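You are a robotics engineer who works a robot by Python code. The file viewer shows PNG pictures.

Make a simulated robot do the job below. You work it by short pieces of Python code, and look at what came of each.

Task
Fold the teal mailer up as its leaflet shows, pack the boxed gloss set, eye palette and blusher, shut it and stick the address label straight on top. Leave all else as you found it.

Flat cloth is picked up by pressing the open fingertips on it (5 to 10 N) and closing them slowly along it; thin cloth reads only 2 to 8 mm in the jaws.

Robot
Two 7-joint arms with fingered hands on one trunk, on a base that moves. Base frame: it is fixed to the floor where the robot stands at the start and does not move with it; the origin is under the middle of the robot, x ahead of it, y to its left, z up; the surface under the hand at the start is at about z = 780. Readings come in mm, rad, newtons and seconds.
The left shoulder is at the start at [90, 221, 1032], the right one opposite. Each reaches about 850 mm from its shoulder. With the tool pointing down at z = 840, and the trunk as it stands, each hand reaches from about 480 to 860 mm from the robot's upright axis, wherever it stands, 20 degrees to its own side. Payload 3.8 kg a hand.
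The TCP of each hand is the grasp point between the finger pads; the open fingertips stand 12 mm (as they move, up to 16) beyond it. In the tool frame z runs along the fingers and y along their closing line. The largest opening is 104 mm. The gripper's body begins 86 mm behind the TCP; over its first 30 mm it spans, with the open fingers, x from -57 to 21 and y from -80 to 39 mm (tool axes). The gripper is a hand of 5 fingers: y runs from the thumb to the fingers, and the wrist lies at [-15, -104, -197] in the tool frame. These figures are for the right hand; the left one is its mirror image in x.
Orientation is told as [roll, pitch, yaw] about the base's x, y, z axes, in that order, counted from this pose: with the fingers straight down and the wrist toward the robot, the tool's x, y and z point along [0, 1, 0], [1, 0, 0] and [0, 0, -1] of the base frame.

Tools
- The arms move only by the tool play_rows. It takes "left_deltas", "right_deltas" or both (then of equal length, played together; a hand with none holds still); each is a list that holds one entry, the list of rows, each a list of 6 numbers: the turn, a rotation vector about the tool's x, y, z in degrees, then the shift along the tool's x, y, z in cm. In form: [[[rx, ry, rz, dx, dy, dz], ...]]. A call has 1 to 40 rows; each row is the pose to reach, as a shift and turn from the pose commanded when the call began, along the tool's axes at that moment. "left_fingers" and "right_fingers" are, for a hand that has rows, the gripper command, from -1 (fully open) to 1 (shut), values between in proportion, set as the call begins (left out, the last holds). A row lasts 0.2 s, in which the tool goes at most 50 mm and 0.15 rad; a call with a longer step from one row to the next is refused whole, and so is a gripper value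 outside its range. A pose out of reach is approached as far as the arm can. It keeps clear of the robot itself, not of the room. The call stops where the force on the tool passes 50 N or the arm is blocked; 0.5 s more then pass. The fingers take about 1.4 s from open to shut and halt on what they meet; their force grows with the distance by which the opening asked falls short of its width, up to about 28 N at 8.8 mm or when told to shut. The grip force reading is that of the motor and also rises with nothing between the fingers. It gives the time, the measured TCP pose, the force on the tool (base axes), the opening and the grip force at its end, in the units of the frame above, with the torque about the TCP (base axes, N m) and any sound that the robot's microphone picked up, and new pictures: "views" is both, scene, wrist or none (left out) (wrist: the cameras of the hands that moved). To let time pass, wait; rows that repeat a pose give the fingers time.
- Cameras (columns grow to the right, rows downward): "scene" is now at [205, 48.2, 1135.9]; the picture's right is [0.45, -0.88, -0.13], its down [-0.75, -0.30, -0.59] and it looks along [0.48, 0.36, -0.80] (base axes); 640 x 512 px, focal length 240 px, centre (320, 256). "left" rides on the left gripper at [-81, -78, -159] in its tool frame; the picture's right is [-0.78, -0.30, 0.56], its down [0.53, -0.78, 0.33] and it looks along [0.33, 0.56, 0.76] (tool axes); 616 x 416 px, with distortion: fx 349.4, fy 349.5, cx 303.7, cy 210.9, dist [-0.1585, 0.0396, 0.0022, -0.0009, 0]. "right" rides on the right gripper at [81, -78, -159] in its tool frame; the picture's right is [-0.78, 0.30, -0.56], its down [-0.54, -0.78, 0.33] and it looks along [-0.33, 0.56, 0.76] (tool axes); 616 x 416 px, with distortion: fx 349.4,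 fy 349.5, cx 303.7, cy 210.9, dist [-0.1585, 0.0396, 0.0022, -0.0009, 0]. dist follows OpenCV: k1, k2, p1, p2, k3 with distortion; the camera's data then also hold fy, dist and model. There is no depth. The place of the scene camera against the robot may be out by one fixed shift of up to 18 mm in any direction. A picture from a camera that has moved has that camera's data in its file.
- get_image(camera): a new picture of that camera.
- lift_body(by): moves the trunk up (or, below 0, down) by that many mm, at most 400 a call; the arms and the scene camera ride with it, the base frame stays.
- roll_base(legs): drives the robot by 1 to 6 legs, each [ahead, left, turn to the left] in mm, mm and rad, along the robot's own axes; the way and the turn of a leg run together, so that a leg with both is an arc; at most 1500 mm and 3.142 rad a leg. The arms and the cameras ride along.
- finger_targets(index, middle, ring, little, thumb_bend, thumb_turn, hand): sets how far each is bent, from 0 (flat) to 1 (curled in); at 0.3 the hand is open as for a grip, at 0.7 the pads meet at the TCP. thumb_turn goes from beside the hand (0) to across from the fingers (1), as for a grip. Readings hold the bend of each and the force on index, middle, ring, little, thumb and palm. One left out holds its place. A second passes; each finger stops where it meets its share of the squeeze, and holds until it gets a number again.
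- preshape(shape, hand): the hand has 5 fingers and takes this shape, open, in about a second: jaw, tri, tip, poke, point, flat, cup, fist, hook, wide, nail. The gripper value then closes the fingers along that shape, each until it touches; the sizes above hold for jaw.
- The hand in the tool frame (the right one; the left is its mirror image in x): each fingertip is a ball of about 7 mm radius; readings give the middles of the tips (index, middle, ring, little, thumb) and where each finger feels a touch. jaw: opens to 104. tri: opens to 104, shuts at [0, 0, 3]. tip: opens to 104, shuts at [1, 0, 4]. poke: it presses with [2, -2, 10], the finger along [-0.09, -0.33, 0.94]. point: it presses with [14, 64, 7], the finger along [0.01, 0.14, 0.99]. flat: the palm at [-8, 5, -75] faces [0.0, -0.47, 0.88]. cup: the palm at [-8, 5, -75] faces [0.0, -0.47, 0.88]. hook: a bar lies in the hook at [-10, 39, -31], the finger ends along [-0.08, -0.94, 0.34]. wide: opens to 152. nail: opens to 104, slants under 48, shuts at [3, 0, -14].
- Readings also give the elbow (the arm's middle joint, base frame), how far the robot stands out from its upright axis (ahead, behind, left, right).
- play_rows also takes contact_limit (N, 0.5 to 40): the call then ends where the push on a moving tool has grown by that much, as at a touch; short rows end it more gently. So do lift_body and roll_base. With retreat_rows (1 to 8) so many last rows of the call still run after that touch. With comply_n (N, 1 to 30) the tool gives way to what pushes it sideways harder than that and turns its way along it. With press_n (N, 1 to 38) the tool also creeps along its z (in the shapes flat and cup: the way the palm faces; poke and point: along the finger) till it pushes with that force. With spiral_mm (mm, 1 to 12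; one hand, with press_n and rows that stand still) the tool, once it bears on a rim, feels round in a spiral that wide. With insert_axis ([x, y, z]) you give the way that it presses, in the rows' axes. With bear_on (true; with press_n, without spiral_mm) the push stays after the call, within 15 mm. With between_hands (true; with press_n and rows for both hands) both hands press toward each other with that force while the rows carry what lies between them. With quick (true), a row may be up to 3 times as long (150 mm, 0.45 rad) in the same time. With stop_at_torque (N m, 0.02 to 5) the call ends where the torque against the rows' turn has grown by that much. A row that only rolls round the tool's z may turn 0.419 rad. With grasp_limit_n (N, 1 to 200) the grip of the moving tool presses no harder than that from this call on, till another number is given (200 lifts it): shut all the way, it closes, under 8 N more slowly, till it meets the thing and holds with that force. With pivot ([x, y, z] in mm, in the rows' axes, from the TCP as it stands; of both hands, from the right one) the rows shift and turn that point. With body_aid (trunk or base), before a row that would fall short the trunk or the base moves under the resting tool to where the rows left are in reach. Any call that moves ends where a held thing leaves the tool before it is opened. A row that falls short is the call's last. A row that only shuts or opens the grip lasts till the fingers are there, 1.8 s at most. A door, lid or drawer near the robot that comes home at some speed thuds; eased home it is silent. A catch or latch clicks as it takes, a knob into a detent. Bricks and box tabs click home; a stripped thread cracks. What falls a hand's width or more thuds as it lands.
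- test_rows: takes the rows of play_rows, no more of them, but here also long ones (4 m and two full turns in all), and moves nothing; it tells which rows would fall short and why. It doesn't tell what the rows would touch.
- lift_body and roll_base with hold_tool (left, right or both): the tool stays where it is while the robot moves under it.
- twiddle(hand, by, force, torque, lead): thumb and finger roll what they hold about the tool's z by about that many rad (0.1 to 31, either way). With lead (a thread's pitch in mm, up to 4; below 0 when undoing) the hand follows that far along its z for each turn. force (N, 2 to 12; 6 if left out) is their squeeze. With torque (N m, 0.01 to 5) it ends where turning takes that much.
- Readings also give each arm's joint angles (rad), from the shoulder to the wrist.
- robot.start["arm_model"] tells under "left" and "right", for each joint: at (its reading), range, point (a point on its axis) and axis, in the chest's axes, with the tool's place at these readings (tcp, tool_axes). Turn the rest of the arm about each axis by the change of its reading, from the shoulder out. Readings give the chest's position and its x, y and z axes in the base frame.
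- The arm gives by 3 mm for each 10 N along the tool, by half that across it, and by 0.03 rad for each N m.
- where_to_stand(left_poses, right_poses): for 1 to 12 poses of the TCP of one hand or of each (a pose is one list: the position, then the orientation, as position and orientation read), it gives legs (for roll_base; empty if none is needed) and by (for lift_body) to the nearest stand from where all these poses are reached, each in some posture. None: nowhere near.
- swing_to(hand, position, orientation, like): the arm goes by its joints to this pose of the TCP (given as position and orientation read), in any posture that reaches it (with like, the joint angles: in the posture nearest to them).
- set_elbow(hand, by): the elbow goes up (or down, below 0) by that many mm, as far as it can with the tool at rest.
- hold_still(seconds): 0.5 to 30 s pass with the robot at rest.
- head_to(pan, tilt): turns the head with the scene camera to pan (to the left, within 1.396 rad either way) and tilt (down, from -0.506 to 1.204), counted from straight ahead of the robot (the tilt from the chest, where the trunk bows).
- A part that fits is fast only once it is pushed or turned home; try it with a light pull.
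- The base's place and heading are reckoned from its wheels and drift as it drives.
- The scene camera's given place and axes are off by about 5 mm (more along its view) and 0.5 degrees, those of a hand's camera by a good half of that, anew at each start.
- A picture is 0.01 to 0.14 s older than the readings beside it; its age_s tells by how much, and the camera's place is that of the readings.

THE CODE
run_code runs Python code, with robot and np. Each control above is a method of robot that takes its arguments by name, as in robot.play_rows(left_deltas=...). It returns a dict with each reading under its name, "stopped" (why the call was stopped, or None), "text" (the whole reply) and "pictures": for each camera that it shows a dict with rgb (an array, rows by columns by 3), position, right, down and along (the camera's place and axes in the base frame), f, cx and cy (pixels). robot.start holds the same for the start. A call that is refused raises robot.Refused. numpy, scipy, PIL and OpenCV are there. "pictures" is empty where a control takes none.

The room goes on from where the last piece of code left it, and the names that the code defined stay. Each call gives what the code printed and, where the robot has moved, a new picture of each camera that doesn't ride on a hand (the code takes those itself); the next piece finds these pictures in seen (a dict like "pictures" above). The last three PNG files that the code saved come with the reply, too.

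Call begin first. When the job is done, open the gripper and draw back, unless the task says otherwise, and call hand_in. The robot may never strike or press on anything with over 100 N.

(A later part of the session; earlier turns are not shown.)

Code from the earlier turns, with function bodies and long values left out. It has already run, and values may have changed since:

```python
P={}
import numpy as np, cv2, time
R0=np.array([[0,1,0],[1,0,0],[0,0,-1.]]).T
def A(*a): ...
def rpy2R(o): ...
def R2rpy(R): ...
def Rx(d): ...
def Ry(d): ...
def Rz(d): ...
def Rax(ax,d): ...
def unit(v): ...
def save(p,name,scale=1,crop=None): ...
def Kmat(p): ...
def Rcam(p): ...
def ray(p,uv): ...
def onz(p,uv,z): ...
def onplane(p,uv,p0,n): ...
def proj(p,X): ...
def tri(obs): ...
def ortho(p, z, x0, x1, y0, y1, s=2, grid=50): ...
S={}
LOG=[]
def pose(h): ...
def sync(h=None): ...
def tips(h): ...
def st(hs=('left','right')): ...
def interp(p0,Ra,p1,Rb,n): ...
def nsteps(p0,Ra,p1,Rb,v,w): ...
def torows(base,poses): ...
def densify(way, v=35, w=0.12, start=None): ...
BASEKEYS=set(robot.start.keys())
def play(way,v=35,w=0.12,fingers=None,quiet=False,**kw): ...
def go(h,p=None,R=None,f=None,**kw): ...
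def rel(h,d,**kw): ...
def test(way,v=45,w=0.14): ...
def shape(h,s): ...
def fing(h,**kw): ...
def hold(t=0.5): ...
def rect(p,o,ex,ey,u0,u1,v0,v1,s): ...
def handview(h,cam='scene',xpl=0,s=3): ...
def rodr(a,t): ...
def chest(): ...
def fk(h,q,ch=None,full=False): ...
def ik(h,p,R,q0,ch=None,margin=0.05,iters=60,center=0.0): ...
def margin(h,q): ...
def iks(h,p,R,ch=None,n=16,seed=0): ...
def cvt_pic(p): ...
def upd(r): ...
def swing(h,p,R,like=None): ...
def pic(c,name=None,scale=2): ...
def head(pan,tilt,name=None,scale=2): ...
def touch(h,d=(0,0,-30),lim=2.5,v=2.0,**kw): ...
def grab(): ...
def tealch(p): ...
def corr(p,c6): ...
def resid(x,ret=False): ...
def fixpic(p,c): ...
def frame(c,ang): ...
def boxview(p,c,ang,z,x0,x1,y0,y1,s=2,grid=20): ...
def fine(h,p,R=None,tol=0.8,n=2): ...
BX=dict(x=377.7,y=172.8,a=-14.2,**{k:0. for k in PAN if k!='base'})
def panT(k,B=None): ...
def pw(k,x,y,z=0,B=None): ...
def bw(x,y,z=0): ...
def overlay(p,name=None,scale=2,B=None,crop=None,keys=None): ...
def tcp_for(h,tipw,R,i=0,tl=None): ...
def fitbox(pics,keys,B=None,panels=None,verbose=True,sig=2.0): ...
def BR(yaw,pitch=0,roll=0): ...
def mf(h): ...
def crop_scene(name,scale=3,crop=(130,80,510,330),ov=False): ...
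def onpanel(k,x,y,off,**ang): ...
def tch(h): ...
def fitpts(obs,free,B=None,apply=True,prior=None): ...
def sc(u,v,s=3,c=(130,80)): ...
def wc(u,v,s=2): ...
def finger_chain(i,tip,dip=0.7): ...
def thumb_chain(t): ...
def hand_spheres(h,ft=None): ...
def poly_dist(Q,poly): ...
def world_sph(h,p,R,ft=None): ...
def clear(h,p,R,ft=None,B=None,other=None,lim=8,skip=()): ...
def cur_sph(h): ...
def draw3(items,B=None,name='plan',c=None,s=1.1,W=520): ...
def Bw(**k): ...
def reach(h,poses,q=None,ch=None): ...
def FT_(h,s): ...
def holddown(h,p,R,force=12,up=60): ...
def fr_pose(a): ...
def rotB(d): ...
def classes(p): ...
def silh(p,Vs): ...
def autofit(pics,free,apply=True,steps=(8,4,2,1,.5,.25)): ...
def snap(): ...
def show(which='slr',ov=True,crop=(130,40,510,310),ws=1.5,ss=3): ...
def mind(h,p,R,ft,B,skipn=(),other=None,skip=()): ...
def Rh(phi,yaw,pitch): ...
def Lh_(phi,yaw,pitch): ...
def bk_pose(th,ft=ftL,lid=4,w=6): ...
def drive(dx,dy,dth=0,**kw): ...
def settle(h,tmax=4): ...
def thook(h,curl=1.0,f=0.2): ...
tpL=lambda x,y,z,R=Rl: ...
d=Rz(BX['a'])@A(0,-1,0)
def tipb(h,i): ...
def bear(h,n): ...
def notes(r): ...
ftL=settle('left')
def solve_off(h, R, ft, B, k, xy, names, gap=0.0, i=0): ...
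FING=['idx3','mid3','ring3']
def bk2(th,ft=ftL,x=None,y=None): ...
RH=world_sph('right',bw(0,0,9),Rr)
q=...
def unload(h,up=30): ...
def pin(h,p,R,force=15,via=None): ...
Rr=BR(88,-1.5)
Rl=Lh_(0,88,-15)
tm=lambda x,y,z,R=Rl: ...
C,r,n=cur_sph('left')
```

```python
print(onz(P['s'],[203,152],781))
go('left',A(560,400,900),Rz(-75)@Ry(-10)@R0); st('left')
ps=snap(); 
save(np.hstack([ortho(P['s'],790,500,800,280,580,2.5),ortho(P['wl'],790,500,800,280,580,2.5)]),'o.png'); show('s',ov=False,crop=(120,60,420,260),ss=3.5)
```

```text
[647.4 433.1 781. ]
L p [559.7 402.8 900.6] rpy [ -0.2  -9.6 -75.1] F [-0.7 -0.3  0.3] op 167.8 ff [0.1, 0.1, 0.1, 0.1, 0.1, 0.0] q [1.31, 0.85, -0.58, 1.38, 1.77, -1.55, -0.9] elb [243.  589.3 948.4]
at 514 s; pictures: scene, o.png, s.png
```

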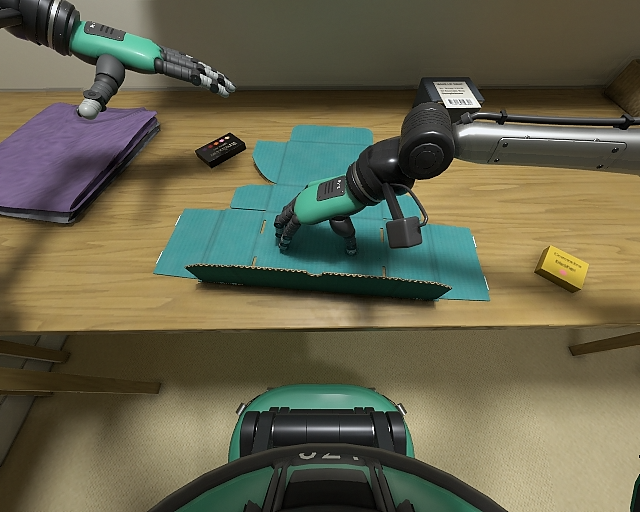

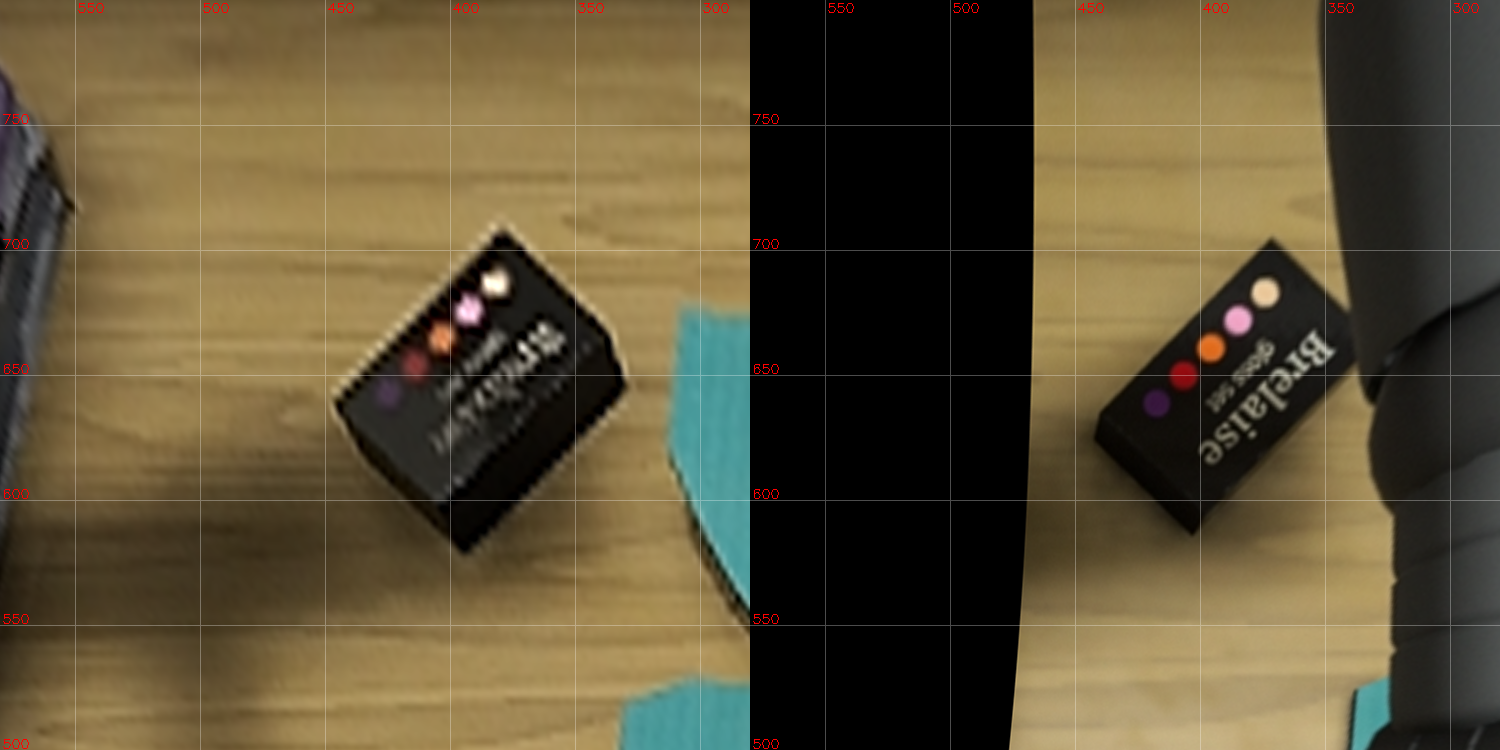

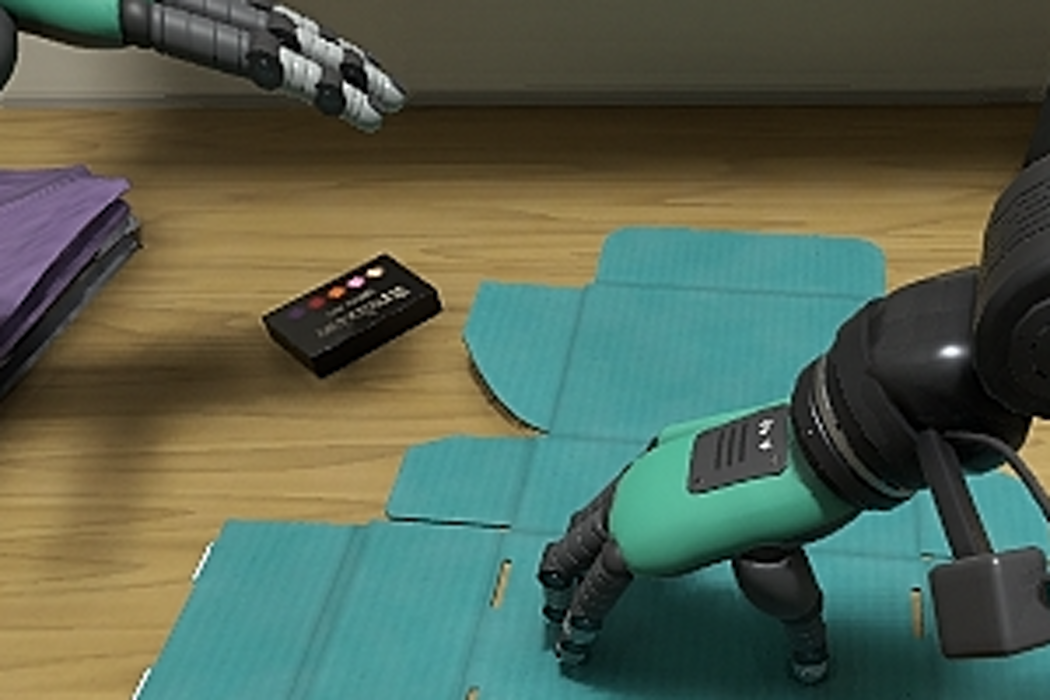

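```python
shape('left','jaw'); go('left',f=-1); settle('left')
go('left',A(590,470,930),Rz(-43)@R0); st('left')
ps=snap()
save(np.hstack([ortho(P['s'],801,560,740,300,480,4,20),ortho(P['wl'],801,560,740,300,480,4,20)]),'o.png'); show('l',ov=False,ws=1.5)
```

```text
!! left off by 3.6 mm 0.005 rad
L p [588.1 468.4 927.4] rpy [  0.    0.3 -43. ] F [-0.7  0.4  0. ] op 97.0 ff [0.0, 0.1, 0.1, 0.0, 0.0, 0.0] q [1.44, 0.94, -0.67, 1.41, 1.48, -1.48, -0.42] elb [236.1 604.7 976.4]
at 522 s; pictures: scene, o.png, w.png
```

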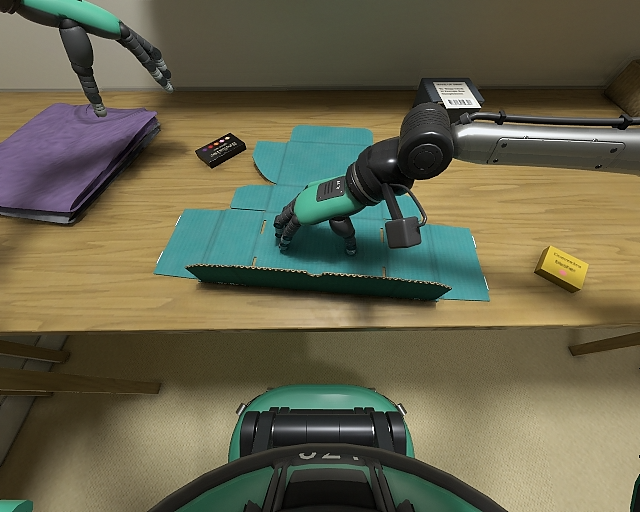

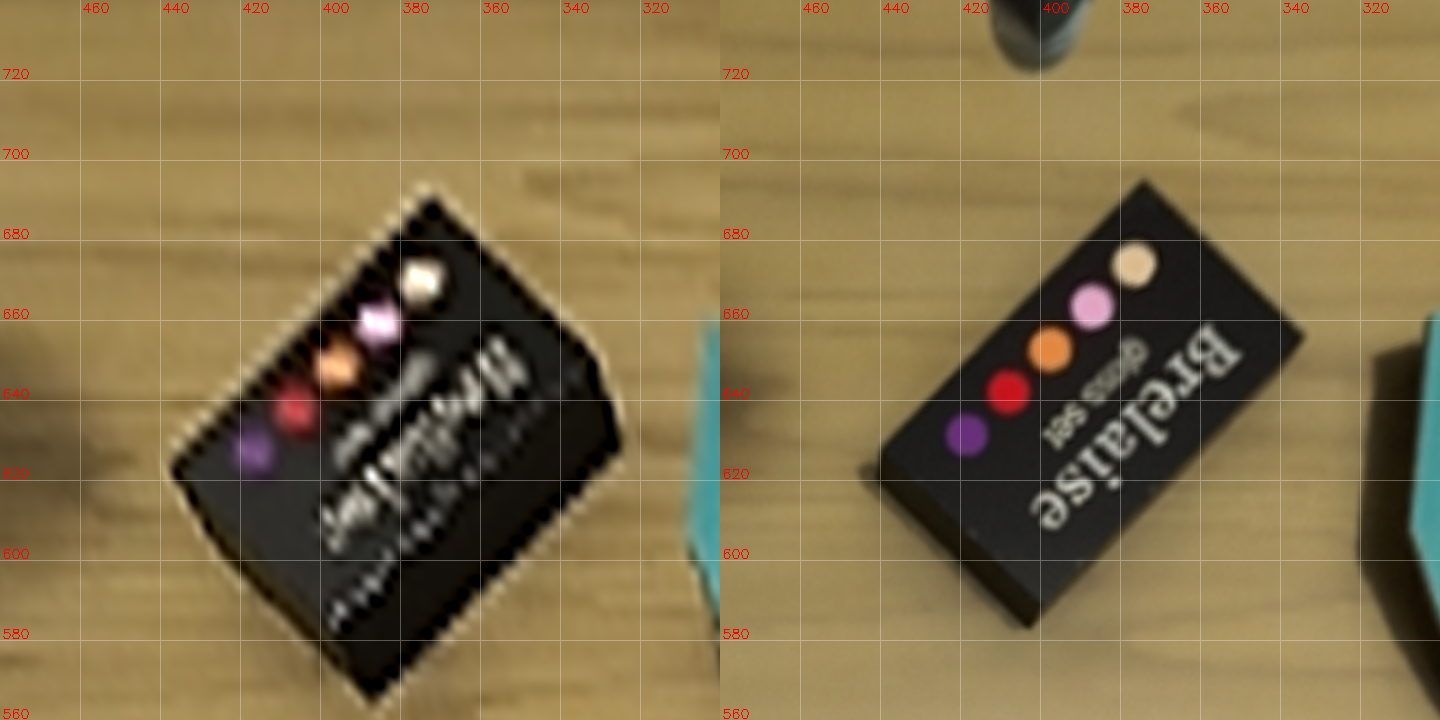

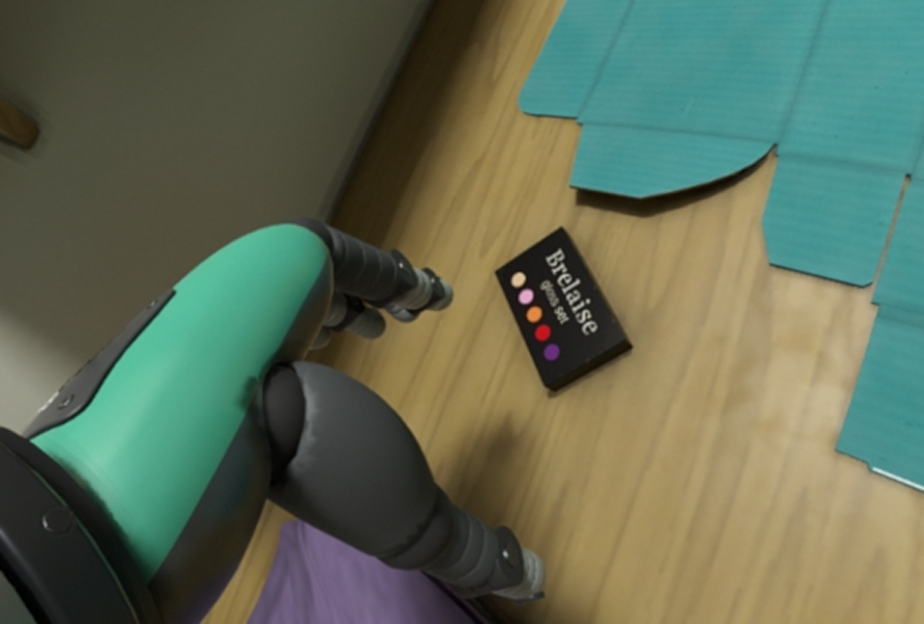

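```python
shape('left','wide'); go('left',f=-0.6); print(settle('left').tolist(),S['left_opening'])
Rg=Rz(-44)@R0; cg=A(641.5,387,0); pg=cg-Rg[:,0]*5
print(test({'left':[(pg+A(0,0,850),Rg),(pg+A(0,0,794),Rg),(pg+A(0,0,900),Rg),(A(345,560,900),Rz(-60)@R0),(A(345,560,795),Rz(-60)@R0)]}))
print(clear('left',pg+A(0,0,794),Rg,lim=15))
go('left',pg+A(0,0,835),Rg); fine('left',pg+A(0,0,830),Rg)
ps=snap(); show('l',ov=False,ws=1.5)
```

```text
[[-5.7, 66.7, -2.4], [10.6, 68.1, -1.2], [27.9, 67.9, -5.0], [42.6, 64.4, -23.1], [-0.2, -67.9, -3.1]] 121.0
every row is in reach
left fingertips at the last pose, as now bent (base frame): [[218.0, 585.0, 799.0], [230.0, 597.0, 798.0], [242.0, 609.0, 802.0], [249.0, 623.0, 821.0], [124.0, 683.0, 800.0]]
mid3/table:7 idx3/table:8 th3/table:9 ring3/table:11
  !! left off by 4.8 mm 0.004 rad
at 533 s; pictures: scene, w.png
```

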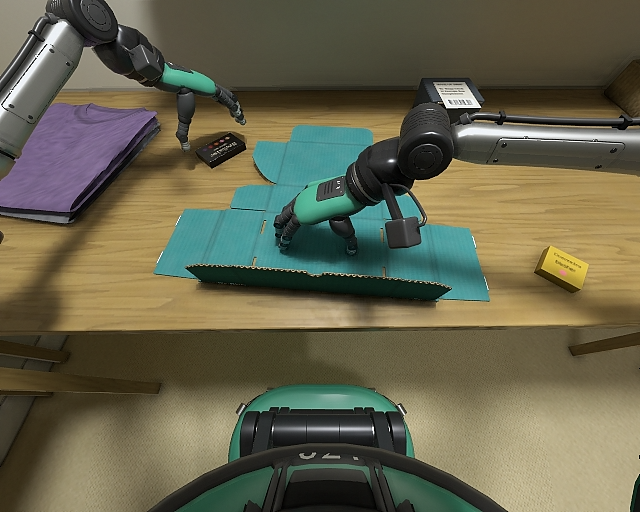

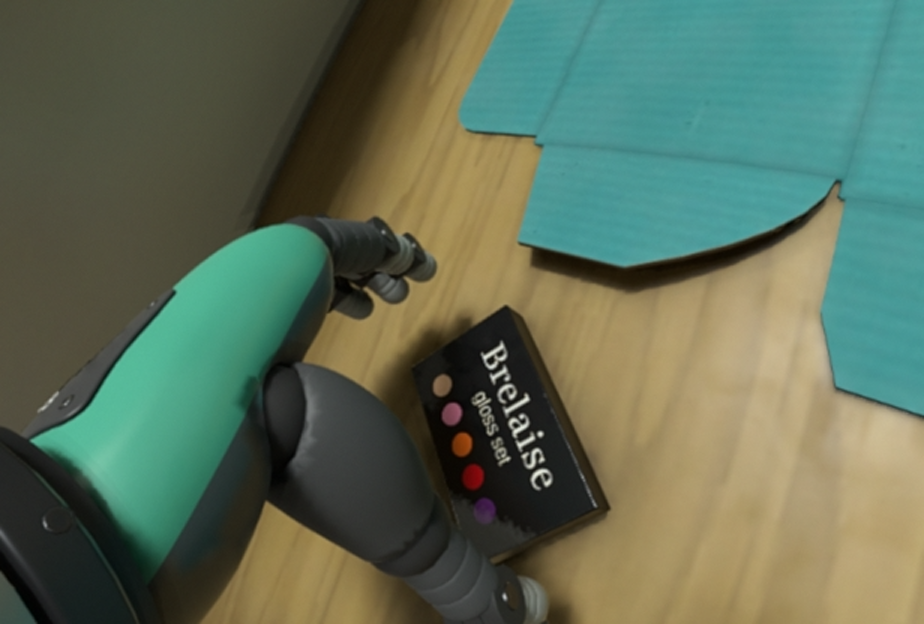

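```python
go('left',pg+A(0,0,793),Rg,v=8); print(mf('left'))
go('left',f=1,grasp_limit_n=8); hold(1); st('left'); print(tch('left'))
assert 80<S['left_opening']<100
rel('left',(0,0,40),v=10); print(mf('left'),S['left_opening'])
Rp=Rz(-60)@R0
play({'left':[(pg+A(0,0,880),Rg),(A(345,560,880),Rp),(A(345,560,812),Rp)]},v=25); fine('left',A(345,560,803),Rp)
go('left',A(345,560,793.5),Rp,v=3); print(mf('left'))
go('left',f=-0.6); hold(0.7); rel('left',(0,0,90),v=20); st()
```

```text
!! left off by 4.0 mm 0.007 rad
[-0.1  0.   0.3]
L p [636.7 382.5 795. ] rpy [ -0.1   0.4 -44.2] F [-0.3 -0.5  1.7] op 96.5 ff [5.5, 1.8, 0.8, 0.0, 8.2, 0.0] q [1.32, 0.73, -0.81, 1.3, 1.33, -1.21, -0.42] elb [262.8 558.9 930.7]
[[-6.3, 47.3, -2.3], [10.5, 48.0, 3.8], [28.2, 48.6, 0.1], None, [0.1, -47.8, -2.5]]
[-0.1  0.3 -0.6] 94.4
[-0.3  0.2  2.7]
L p [345.8 560.1 884.2] rpy [  0.3   0.2 -60.1] F [-0.8  0.5 -0.3] op 116.3 ff [0.1, 0.1, 0.1, 0.0, 0.1, 0.0] q [1.1, 2.07, -0.9, 2.03, 2.46, -1.09, -1.18] elb [ -17.4  647.  1128.5]
R p [376.  166.2 791.8] rpy [-0.4 -1.7 83. ] F [-0.9 -1.8 16.3] op 92.7 ff [0.0, 7.1, 0.0, 0.0, 9.1, 0.0] q [1.82, 0.8, -1.68, 2.13, 1.58, -0.8, -0.18] elb [ 268.9 -254.5 1022.2]
at 553 s; pictures: scene
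```

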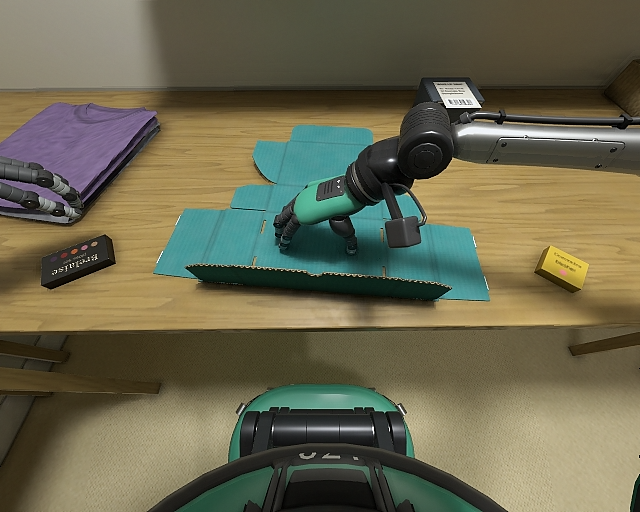

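```python
go('left',A(470,450,930),Rz(-70)@R0,grasp_limit_n=200); shape('left','jaw')
fing('left',index=0,middle=0,ring=0,little=0,thumb_bend=0.0,thumb_turn=0.0); ftL=settle('left'); print(ftL.tolist())
def bk2(th,ft=ftL,x=None,y=None):
    B=Bw(back=th,lid=min(th,15)/15*4,wL=22)
    R=Lh_(np.interp(th,[0,30,60,90,122],[0,18,28,25,25]),np.interp(th,[0,8,30,60,90,122],[72,76,88,92,100,105]),-15)
    x=np.interp(th,[0,40,90],[224,215,195]) if x is None else x
    y=np.interp(th,[0,8,20,60],[150,125,108,95]) if y is None else y
    return solve_off('left',R,ft,B,'lid',(x,y),FING),R,B
Rl=Lh_(0,72,-15)
tm=lambda x,y,z,R=Rl: tcp_for('left',bw(x,y,z),R,1)
w=[(tm(232,190,70),Rl),(tm(232,188,7),Rl),(tm(238,152,6.5),Rl)]+[bk2(t)[:2] for t in (8,15,25,40,55,70)]
print(test({'left':w})); print(reach('left',w))
print(clear('left',*w[1],lim=10)); print(clear('left',*w[2],lim=10))
for t in(8,15,25): print(clear('left',*bk2(t)[:2],None,bk2(t)[2]))
```

```text
[[-10.7, 96.2, -25.5], [10.8, 105.2, -20.0], [32.5, 98.3, -23.9], [53.9, 76.0, -36.0], [-106.7, -45.5, -88.8]]
every row is in reach
left fingertips at the last pose, as now bent (base frame): [[423.0, 382.0, 898.0], [445.0, 374.0, 905.0], [463.0, 384.0, 917.0], [475.0, 409.0, 933.0], [308.0, 522.0, 884.0]]
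('0.53 0.59 0.64 0.66 0.64 0.62 0.63 0.66 0.64', [1.14, 0.81, -0.57, 1.55, 1.82, -1.36, -1.49])
mid3/table:3 ring3/table:5 idx3/table:6
idx3/wL:-8 mid2/wL:-6 idx2/wL:-6 mid3/wL:-6 ring3/wL:-2 ring2/wL:2 mid3/table:2 ring3/table:4 idx3/table:5
mid3/table:-2 idx3/table:-1 ring3/table:2 idx1/wL:6 idx2/wL:6 mid2/table:6
idx1/wL:2 idx2/wL:3 idx3/wL:7 lit1/wL:8
idx1/wL:-1 idx2/wL:-0 idx3/wL:4 idx3/lid:6 idx2/lid:7 lit1/wL:7 mid1/wL:7 lit2/wL:8 mid2/wL:8
at 563 s; pictures: scene
```

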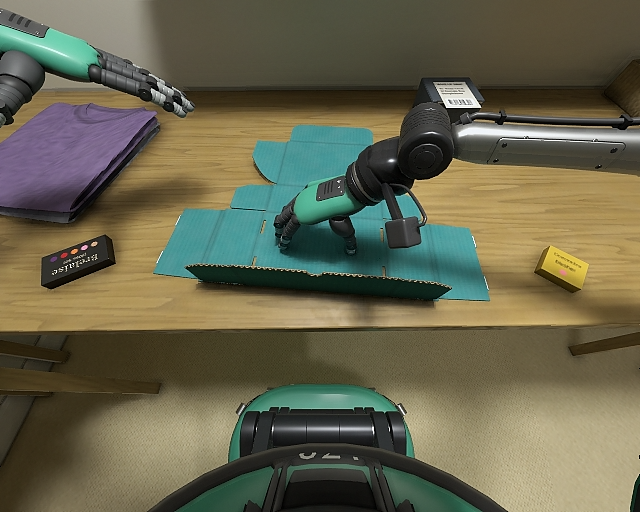

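```python
bear('right',16)
play({'left':[(tm(236,190,70),Rl),(tm(236,188,20),Rl)]}); fine('left',tm(236,186,6.5),Rl); print(mf('left'),tipb('left',1),tipb('left',0))
go('left',tm(242,152,6.5),Rl,v=4); print(mf('left'),S['left_finger forces'],S['right_mean force'])
go('left',tm(242,135,13),Rl,v=4); print(mf('left'),S['left_finger forces'],S['right_mean force'])
for th in (15,25,40):
    p,R,B=bk2(th); go('left',p,R,v=5,w=0.04); print(th,mf('left'),S['left_finger forces'],S['right_mean force'])
BX.update(back=40,lid=4,wL=24)
ps=snap(); autofit(ps,['back','lid','wL','wR','a','x','y']); show('lrs',crop=(120,20,520,320),ss=2.5)
```

```text
right bears [-0.9 -3.  16.4] [0.0, 5.8, 0.0, 0.1, 8.9, 0.1]
  !! left off by 5.1 mm 0.003 rad
[-0.1  0.4 -0.2] [237.2 186.    5.4] [213.6 188.9   8.4]
[-0.2  0.6 -1. ] [0.1, 1.0, 0.1, 0.0, 0.1, 0.0] [ 0.  -0.6 15.6]
[-0.1 -0.1  2.3] [0.9, 1.1, 0.0, 0.1, 0.0, 0.0] [-0.4 -0.8 15.2]
15 [ 0.6  1.7 -1.6] [1.6, 0.1, 0.0, 0.0, 0.0, 0.0] [-0.7 -0.9 16.1]
25 [ 1.6  1.  -1.7] [2.6, 0.0, 0.0, 0.1, 0.0, 0.0] [-0.1 -1.8 17.1]
40 [ 2.1  0.6 -0.9] [1.5, 0.0, 0.1, 0.0, 0.0, 0.1] [-0.7 -1.8 15. ]
fit {'back': 40.0, 'lid': 3.0, 'wL': 22.8, 'wR': 0.5, 'a': -5.4, 'x': 376.0, 'y': 162.0} gain 3473
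at 584 s; pictures: scene, s.png, w.png
```

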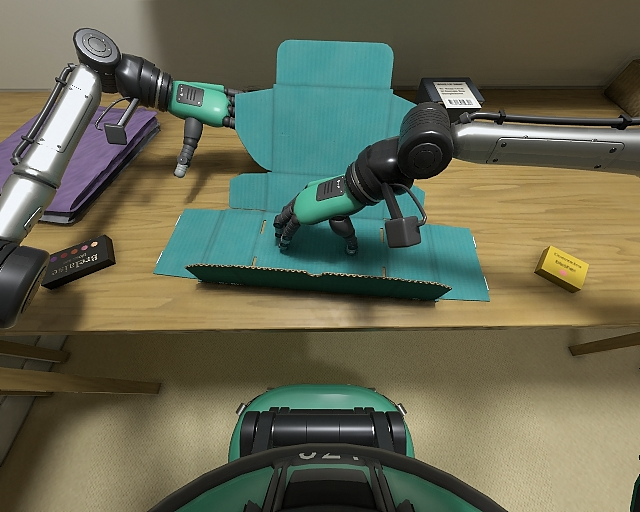

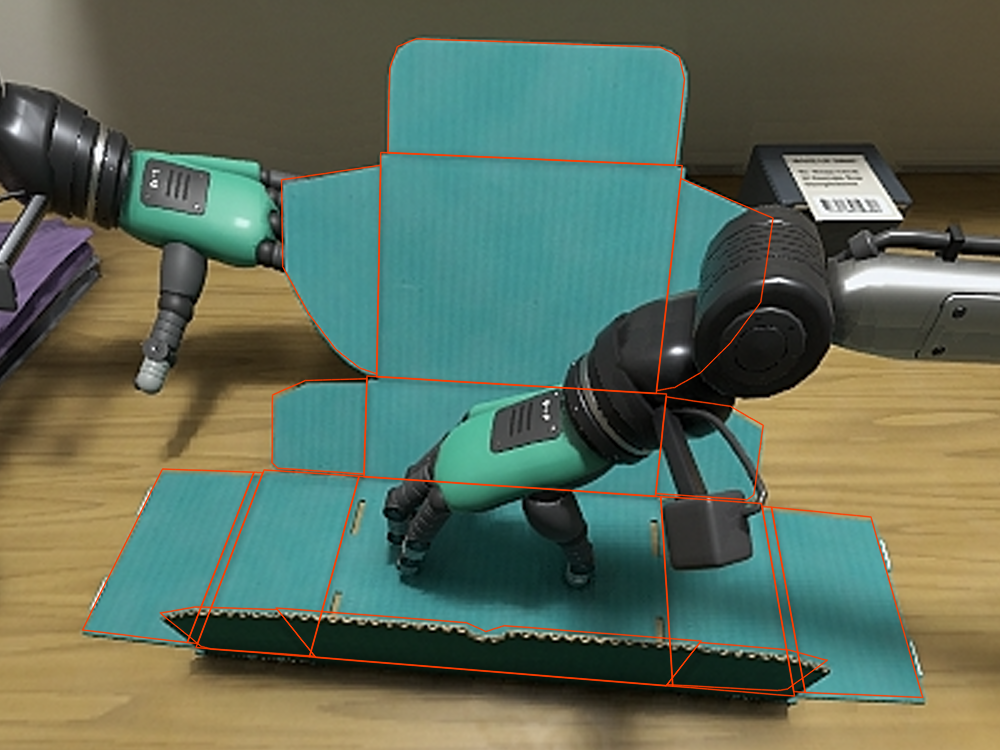

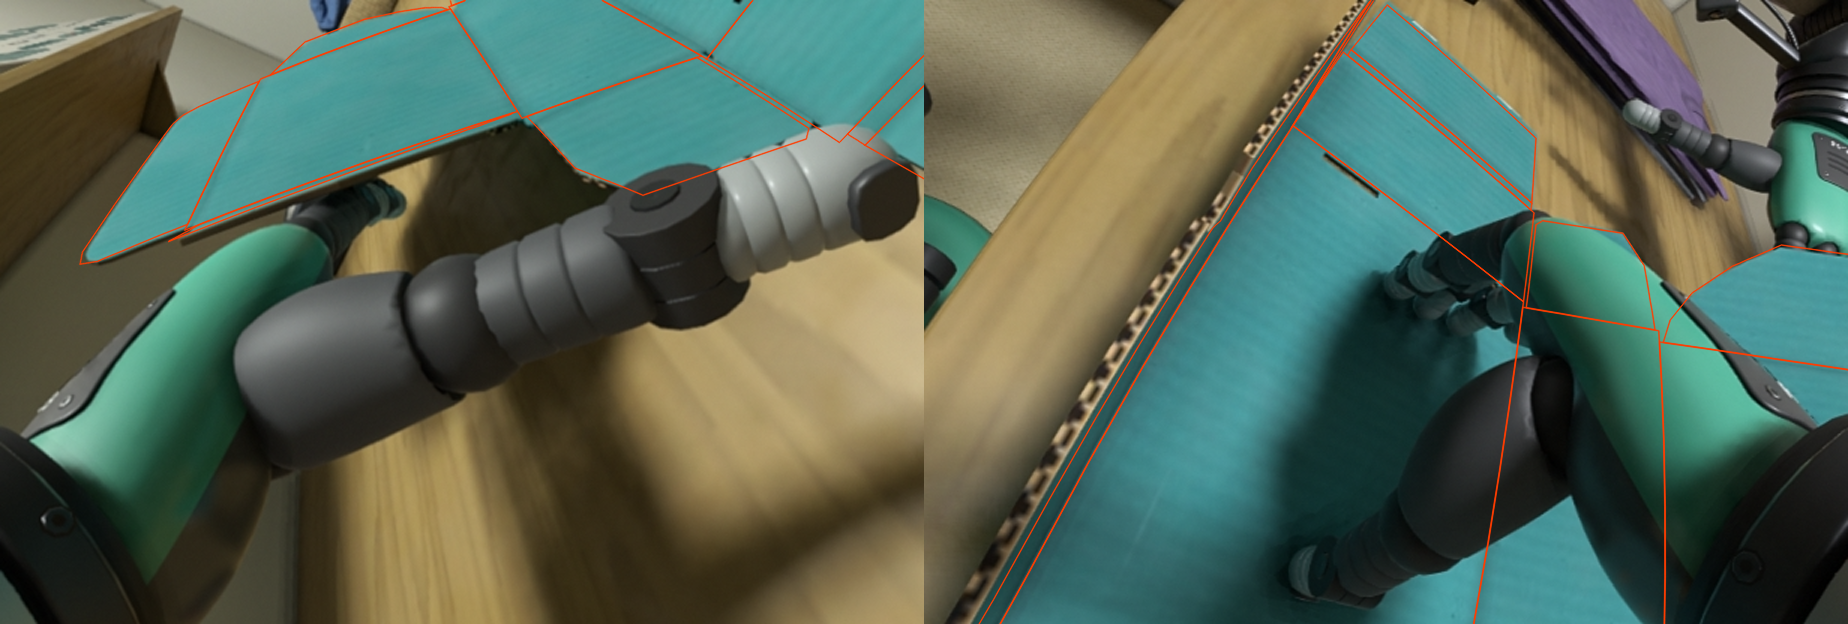

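```python
for th in (55,68,80):
    p,R,B=bk2(th); go('left',p,R,v=5,w=0.04); print(th,mf('left'),S['left_finger forces'],S['right_mean force'])
for th in (68,55,45):
    p,R,B=bk2(th); go('left',p,R,v=8,w=0.05); print(th,mf('left'),S['left_finger forces'])
B=Bw(back=124,lid=5,wL=20); res=[]
for shp,i in [('shut',1),('poke',0),('point',0),('jaw',1)]:
    for pitch in [0,-15,-30,-40]:
        if shp=='jaw' and pitch!=0: continue
        for x in [-45,-35,-25,-15]:
            for y in [-60,-80,-100,-130]:
              for yaw in (80,90):
                R=BR(yaw,pitch); ft=FT_('right',shp); tp_=tcp_for('right',bw(x,y,7),R,tl=ft[i])
                dd=mind('right',tp_,R,ft,B,('mid3','idx3','ring3','th3'),skip=('base','sR','tR','iR'))
                res.append((round(dd,1),shp,pitch,x,y,yaw))
res.sort(reverse=True)
for y in [-60,-80,-100,-130]: print([r for r in res if r[4]==y][:5])
```

```text
55 [ 2.   0.8 -1.1] [2.0, 0.0, 0.1, 0.0, 0.0, 0.0] [-0.9 -1.3 15.5]
68 [ 1.7  0.5 -0.6] [1.8, 0.0, 0.0, 0.0, 0.0, 0.0] [ 0.2 -1.6 17.1]
80 [ 1.9 -0.3 -0.4] [1.4, 0.1, 0.0, 0.0, 0.0, 0.1] [-0.5 -1.2 16.9]
  !! left off by 3.8 mm 0.005 rad
68 [ 0.8  0.2 -0.5] [1.4, 0.0, 0.0, 0.0, 0.0, 0.0]
55 [ 0.5  0.2 -0.3] [0.5, 0.0, 0.0, 0.0, 0.0, 0.1]
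45 [ 0.9  0.2 -0.2] [0.3, 0.1, 0.1, 0.0, 0.0, 0.1]
[(np.float64(6.3), 'shut', -40, -45, -60, 90), (np.float64(3.6), 'point', -15, -45, -60, 80), (np.float64(2.9), 'shut', -30, -35, -60, 80), (np.float64(2.2), 'shut', -40, -35, -60, 90), (np.float64(2.0), 'shut', -40, -25, -60, 80)]
[(np.float64(5.7), 'shut', -40, -45, -80, 90), (np.float64(4.9), 'shut', -30, -45, -80, 90), (np.float64(4.8), 'poke', -40, -45, -80, 80), (np.float64(4.6), 'point', -15, -45, -80, 80), (np.float64(2.7), 'shut', -30, -35, -80, 80)]
[(np.float64(11.7), 'point', -15, -35, -100, 80), (np.float64(10.8), 'point', -15, -45, -100, 80), (np.float64(7.8), 'point', -15, -25, -100, 80), (np.float64(6.4), 'point', -15, -45, -100, 90), (np.float64(5.1), 'shut', -40, -45, -100, 90)]
[(np.float64(15.4), 'point', -15, -25, -130, 80), (np.float64(15.4), 'point', -15, -35, -130, 90), (np.float64(15.4), 'point', -15, -35, -130, 80), (np.float64(15.4), 'point', -15, -45, -130, 90), (np.float64(12.9), 'point', -15, -45, -130, 80)]
at 600 s; pictures: scene
```

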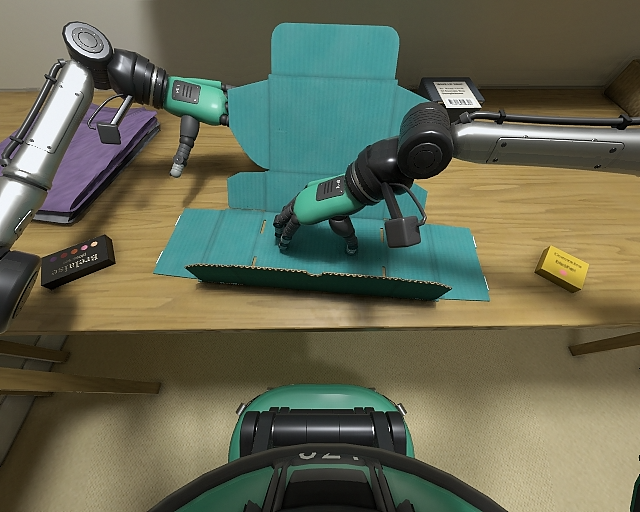

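```python
unload('right',30); 
go('right',bw(-5,-40,135),BR(80,0)); go('right',bw(-25,-150,135),BR(80,-10))
shape('right','point'); ftR=settle('right'); print(ftR.tolist())
Rr=BR(80,-15); tp_=tcp_for('right',bw(-30,-104,7.5),Rr,0)
print(clear('right',tp_,Rr,None,Bw(back=124,lid=5),lim=20,skip=('base',)),reach('right',[(tp_,Rr)]))
go('right',tp_+A(0,0,100),Rr); pin('right',tp_,Rr,14); print(tipb('right',0),tch('right'),S['right_fingertips'][0])
BX['back']=46; ps=snap(); autofit(ps,['back','lid','wL','a','x','y']); show('s',crop=(120,0,560,340),ss=2.5)
```

```text
!! right off by 7.6 mm 0.008 rad
  !! right off by 3.4 mm 0.005 rad
[[13.4, 58.6, 2.4], [-10.0, -6.9, -56.5], [-25.7, -10.8, -62.1], [-36.8, -11.1, -67.3], [15.8, 31.1, -26.8]]
idx3/table:3 idx3/sR:7 palm/wR:7 ring1/wR:8 lit1/wR:12 idx2/sR:14 idx2/table:16 th2/sR:17 th3/sR:18 ('0.14', [1.47, 1.6, -1.52, 2.38, 2.06, -0.62, -0.96])
right bears [ 0.1 -0.9  1.9] [5.8, 0.0, 0.1, 0.0, 0.1, 0.0]
[-30.5 -89.5   3.6] [[13.5, 64.4, 1.5], None, None, None, None] [14.1, 66.0, -3.3]
fit {'back': 40.8, 'lid': 6.0, 'wL': 20.5, 'a': -3.4, 'x': 366.5, 'y': 161.2} gain 9721
at 616 s; pictures: scene, s.png
```

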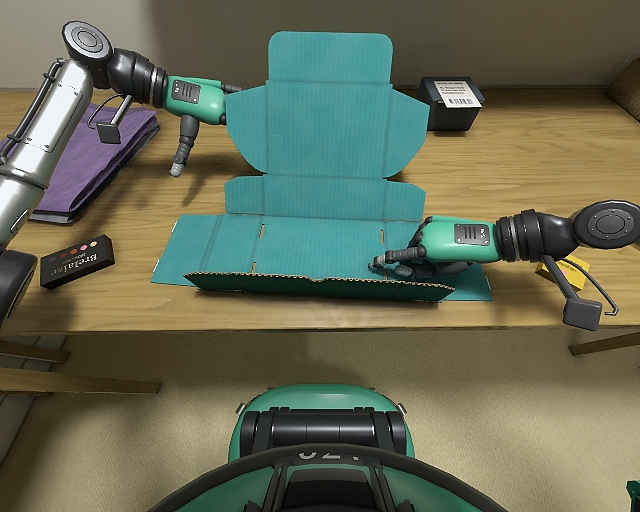

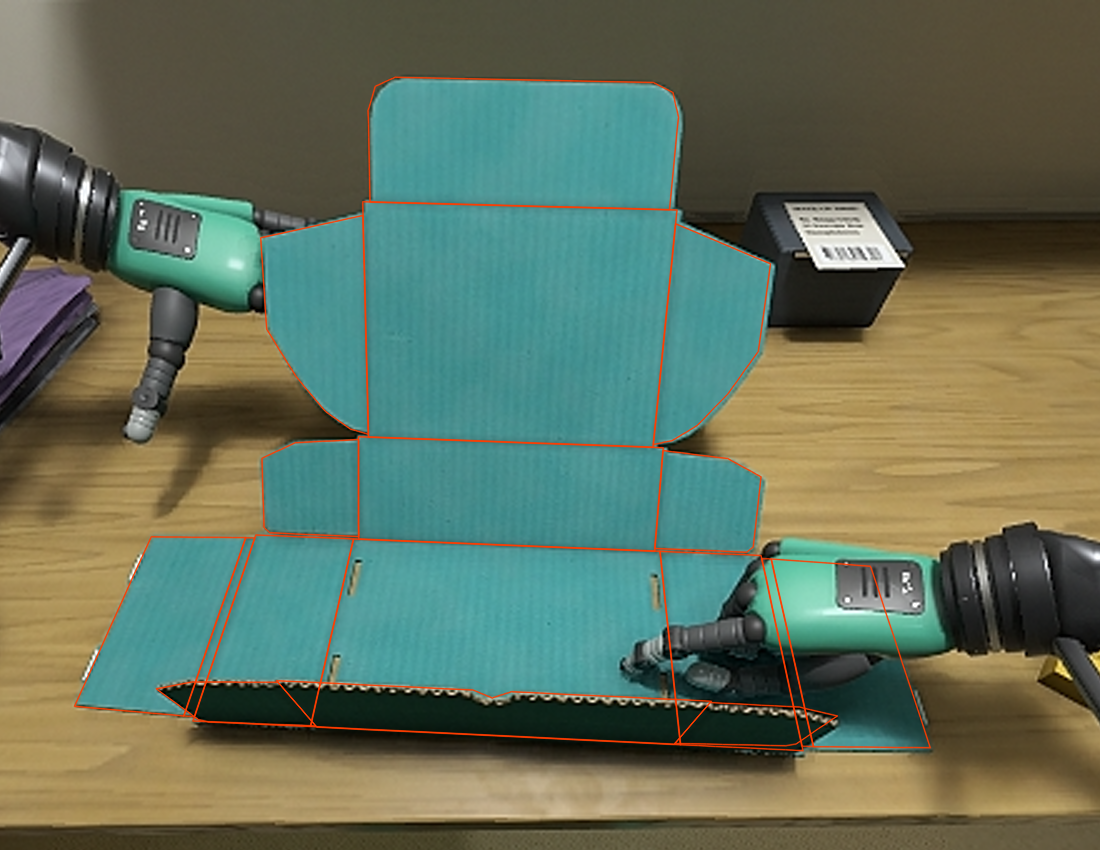

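```python
print(mf('right'),S['right_finger forces'],S['right_fingertips'],S['right_bend'],tch('right')); print([l for l in S['text'].split('\n') if 'press' in l]); st('right')
print(clear('right',*pose('right'),None,None,lim=12))
B=Bw(back=121,lid=5,wL=20); res=[]
for shp,i in [('shut',1),('jaw',1)]:
    for pitch in [0,-20,-30,-40,-48]:
        if (shp=='jaw')!=(pitch==0): continue
        for x in [-50,-42,-35,-25,-15]:
            for y in [-80,-95,-105,-150]:
              for yaw in (75,82,90):
                R=BR(yaw,pitch); ft=FT_('right',shp); tp_=tcp_for('right',bw(x,y,7),R,tl=ft[i])
                dd=mind('right',tp_,R,ft,B,('mid3','idx3','ring3','th3','th2'),skip=('base','sR','tR','iR'))
                res.append((float(round(dd,1)),shp,pitch,x,y,yaw))
res.sort(reverse=True)
for y in [-80,-95,-105,-150]: print([r for r in res if r[4]==y][:5])
```

```text
[-1.1 -3.9  8.9] [10.9, 0.0, 0.0, 0.0, 0.1, 0.0] [[13.9, 67.7, -3.3], [-10.0, -6.9, -56.5], [-25.7, -10.8, -62.1], [-36.8, -11.1, -67.3], [15.8, 31.1, -26.8]] [0.26, 1.0, 1.0, 1.0, 0.99, 0.87] [[14.2, 66.3, 1.4], None, None, None, None]
['right_still pressing with: 14']
R p [335.4  12.6 766. ] rpy [ -0.1 -16.3  75. ] F [-1.9 -4.9 11.1] op 0.1 ff [10.9, 0.0, 0.0, 0.0, 0.1, 0.0] q [1.58, 1.56, -1.68, 2.35, 2.05, -0.57, -0.98] elb [  75.2 -355.5 1019.7]
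idx3/base:-2 idx3/table:0 th2/sR:5 th3/sR:6 th2/table:8 th3/table:8 mid1/sR:11 idx2/base:11 mid2/sR:11
[(9.2, 'shut', -30, -42, -80, 90), (8.7, 'shut', -40, -42, -80, 90), (8.1, 'shut', -40, -35, -80, 90), (7.2, 'shut', -30, -35, -80, 82), (6.2, 'shut', -40, -25, -80, 82)]
[(9.0, 'shut', -30, -42, -95, 90), (8.3, 'shut', -40, -42, -95, 90), (8.0, 'shut', -40, -35, -95, 90), (7.1, 'shut', -30, -35, -95, 82), (6.1, 'shut', -40, -25, -95, 82)]
[(9.0, 'shut', -30, -42, -105, 90), (8.1, 'shut', -40, -42, -105, 90), (8.0, 'shut', -40, -35, -105, 90), (7.5, 'shut', -30, -35, -105, 82), (7.4, 'jaw', 0, -42, -105, 82)]
[(17.5, 'jaw', 0, -25, -150, 82), (17.5, 'jaw', 0, -25, -150, 75), (17.3, 'jaw', 0, -15, -150, 75), (16.9, 'shut', -30, -25, -150, 75), (16.7, 'jaw', 0, -35, -150, 90)]
at 616 s; pictures: scene
```

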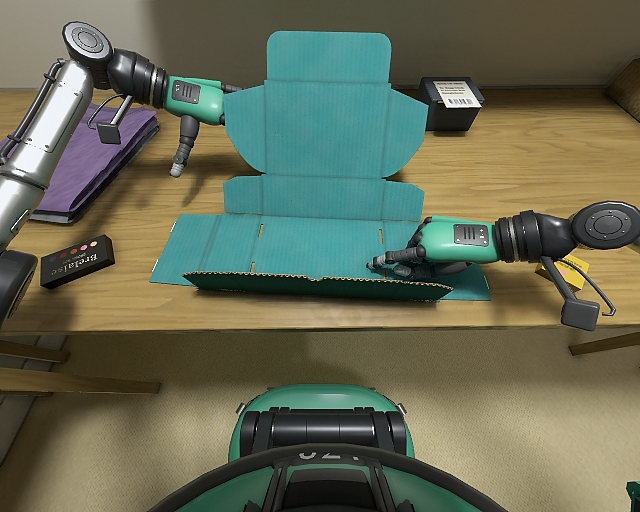

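```python
hold(1); print(S['right_mean force'],tipb('right',0))
for th in (60,80,95,105,113,120):
    p,R,B=bk2(th); print(th,'R:',clear('right',*pose('right'),None,B,lim=15,skip=('base','sR','tR','iR')),'L:',clear('left',p,R,None,B,other=cur_sph('right')))
    go('left',p,R,v=6,w=0.04); print('   ',mf('left'),S['left_finger forces'],S['right_mean force'],S['right_finger forces'])
BX.update(back=118,lid=5)
ps=snap(); autofit(ps,['back','lid','wL','a','x','y']); show('slr',crop=(60,0,600,420),ss=2)
```

```text
[-0.9 -4.7 12.4] [-21.7 -86.3   3.3]
60 R: idx3/table:-1 th2/table:8 th3/table:9 idx2/table:12 mid2/table:14 mid1/table:14 mid3/table:14 L: idx2/lid:1 idx2/wL:1 idx3/lid:1 idx3/wL:1 idx1/wL:2 palm/wL:8
    [ 0.8  0.1 -0.4] [1.1, 0.1, 0.0, 0.1, 0.1, 0.0] [-0.1  0.3 16.2] [16.3, 0.0, 0.0, 0.0, 0.0, 0.0]
80 R: idx3/table:-1 idx2/table:10 th2/table:10 th3/table:11 L: idx2/lid:-3 idx2/wL:-3 idx3/lid:-3 idx3/wL:-3 idx1/wL:2
    [ 1.7  0.3 -0.7] [0.9, 0.1, 0.0, 0.1, 0.0, 0.1] [ 0.5  2.  17.1] [17.3, 0.0, 0.0, 0.0, 0.1, 0.0]
95 R: idx3/table:-0 th2/table:10 th3/table:10 idx2/table:12 L: idx3/lid:2 idx2/lid:2 idx2/wL:2 idx3/wL:3
    [ 1.   0.3 -0.2] [1.0, 0.0, 0.0, 0.0, 0.0, 0.1] [ 0.7  2.6 16.7] [16.9, 0.0, 0.1, 0.0, 0.0, 0.1]
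105 R: idx3/table:-2 th2/table:10 th3/table:10 idx2/table:11 L: idx3/lid:4 idx2/lid:5 idx2/wL:5 idx3/wL:6
    [ 1.6 -0.4  0.2] [1.2, 0.0, 0.0, 0.0, 0.1, 0.0] [-0.1  2.9 16.4] [16.3, 0.0, 0.0, 0.0, 0.0, 0.1]
113 R: idx3/table:-2 th2/table:10 th3/table:10 idx2/table:12 L: idx3/lid:-8 idx3/wL:-5 idx2/wL:-2 idx2/lid:-1
    [1.2 0.  0.2] [1.4, 0.1, 0.0, 0.1, 0.1, 0.1] [ 0.8  2.6 16.2] [15.9, 0.0, 0.0, 0.0, 0.0, 0.0]
120 R: idx3/table:-1 th2/table:10 th3/table:10 idx2/table:12 lit1/wR:13 palm/wR:13 L: idx3/lid:-1 idx3/wL:3 idx2/lid:3 idx2/wL:3
    [1.  0.2 0.5] [1.1, 0.0, 0.1, 0.1, 0.1, 0.0] [-0.   2.5 15.8] [15.9, 0.0, 0.0, 0.0, 0.0, 0.0]
fit {'back': 120.5, 'lid': -1.5, 'wL': 16.0, 'a': -4.2, 'x': 369.5, 'y': 165.2} gain 7996
at 631 s; pictures: scene, s.png, w.png
```

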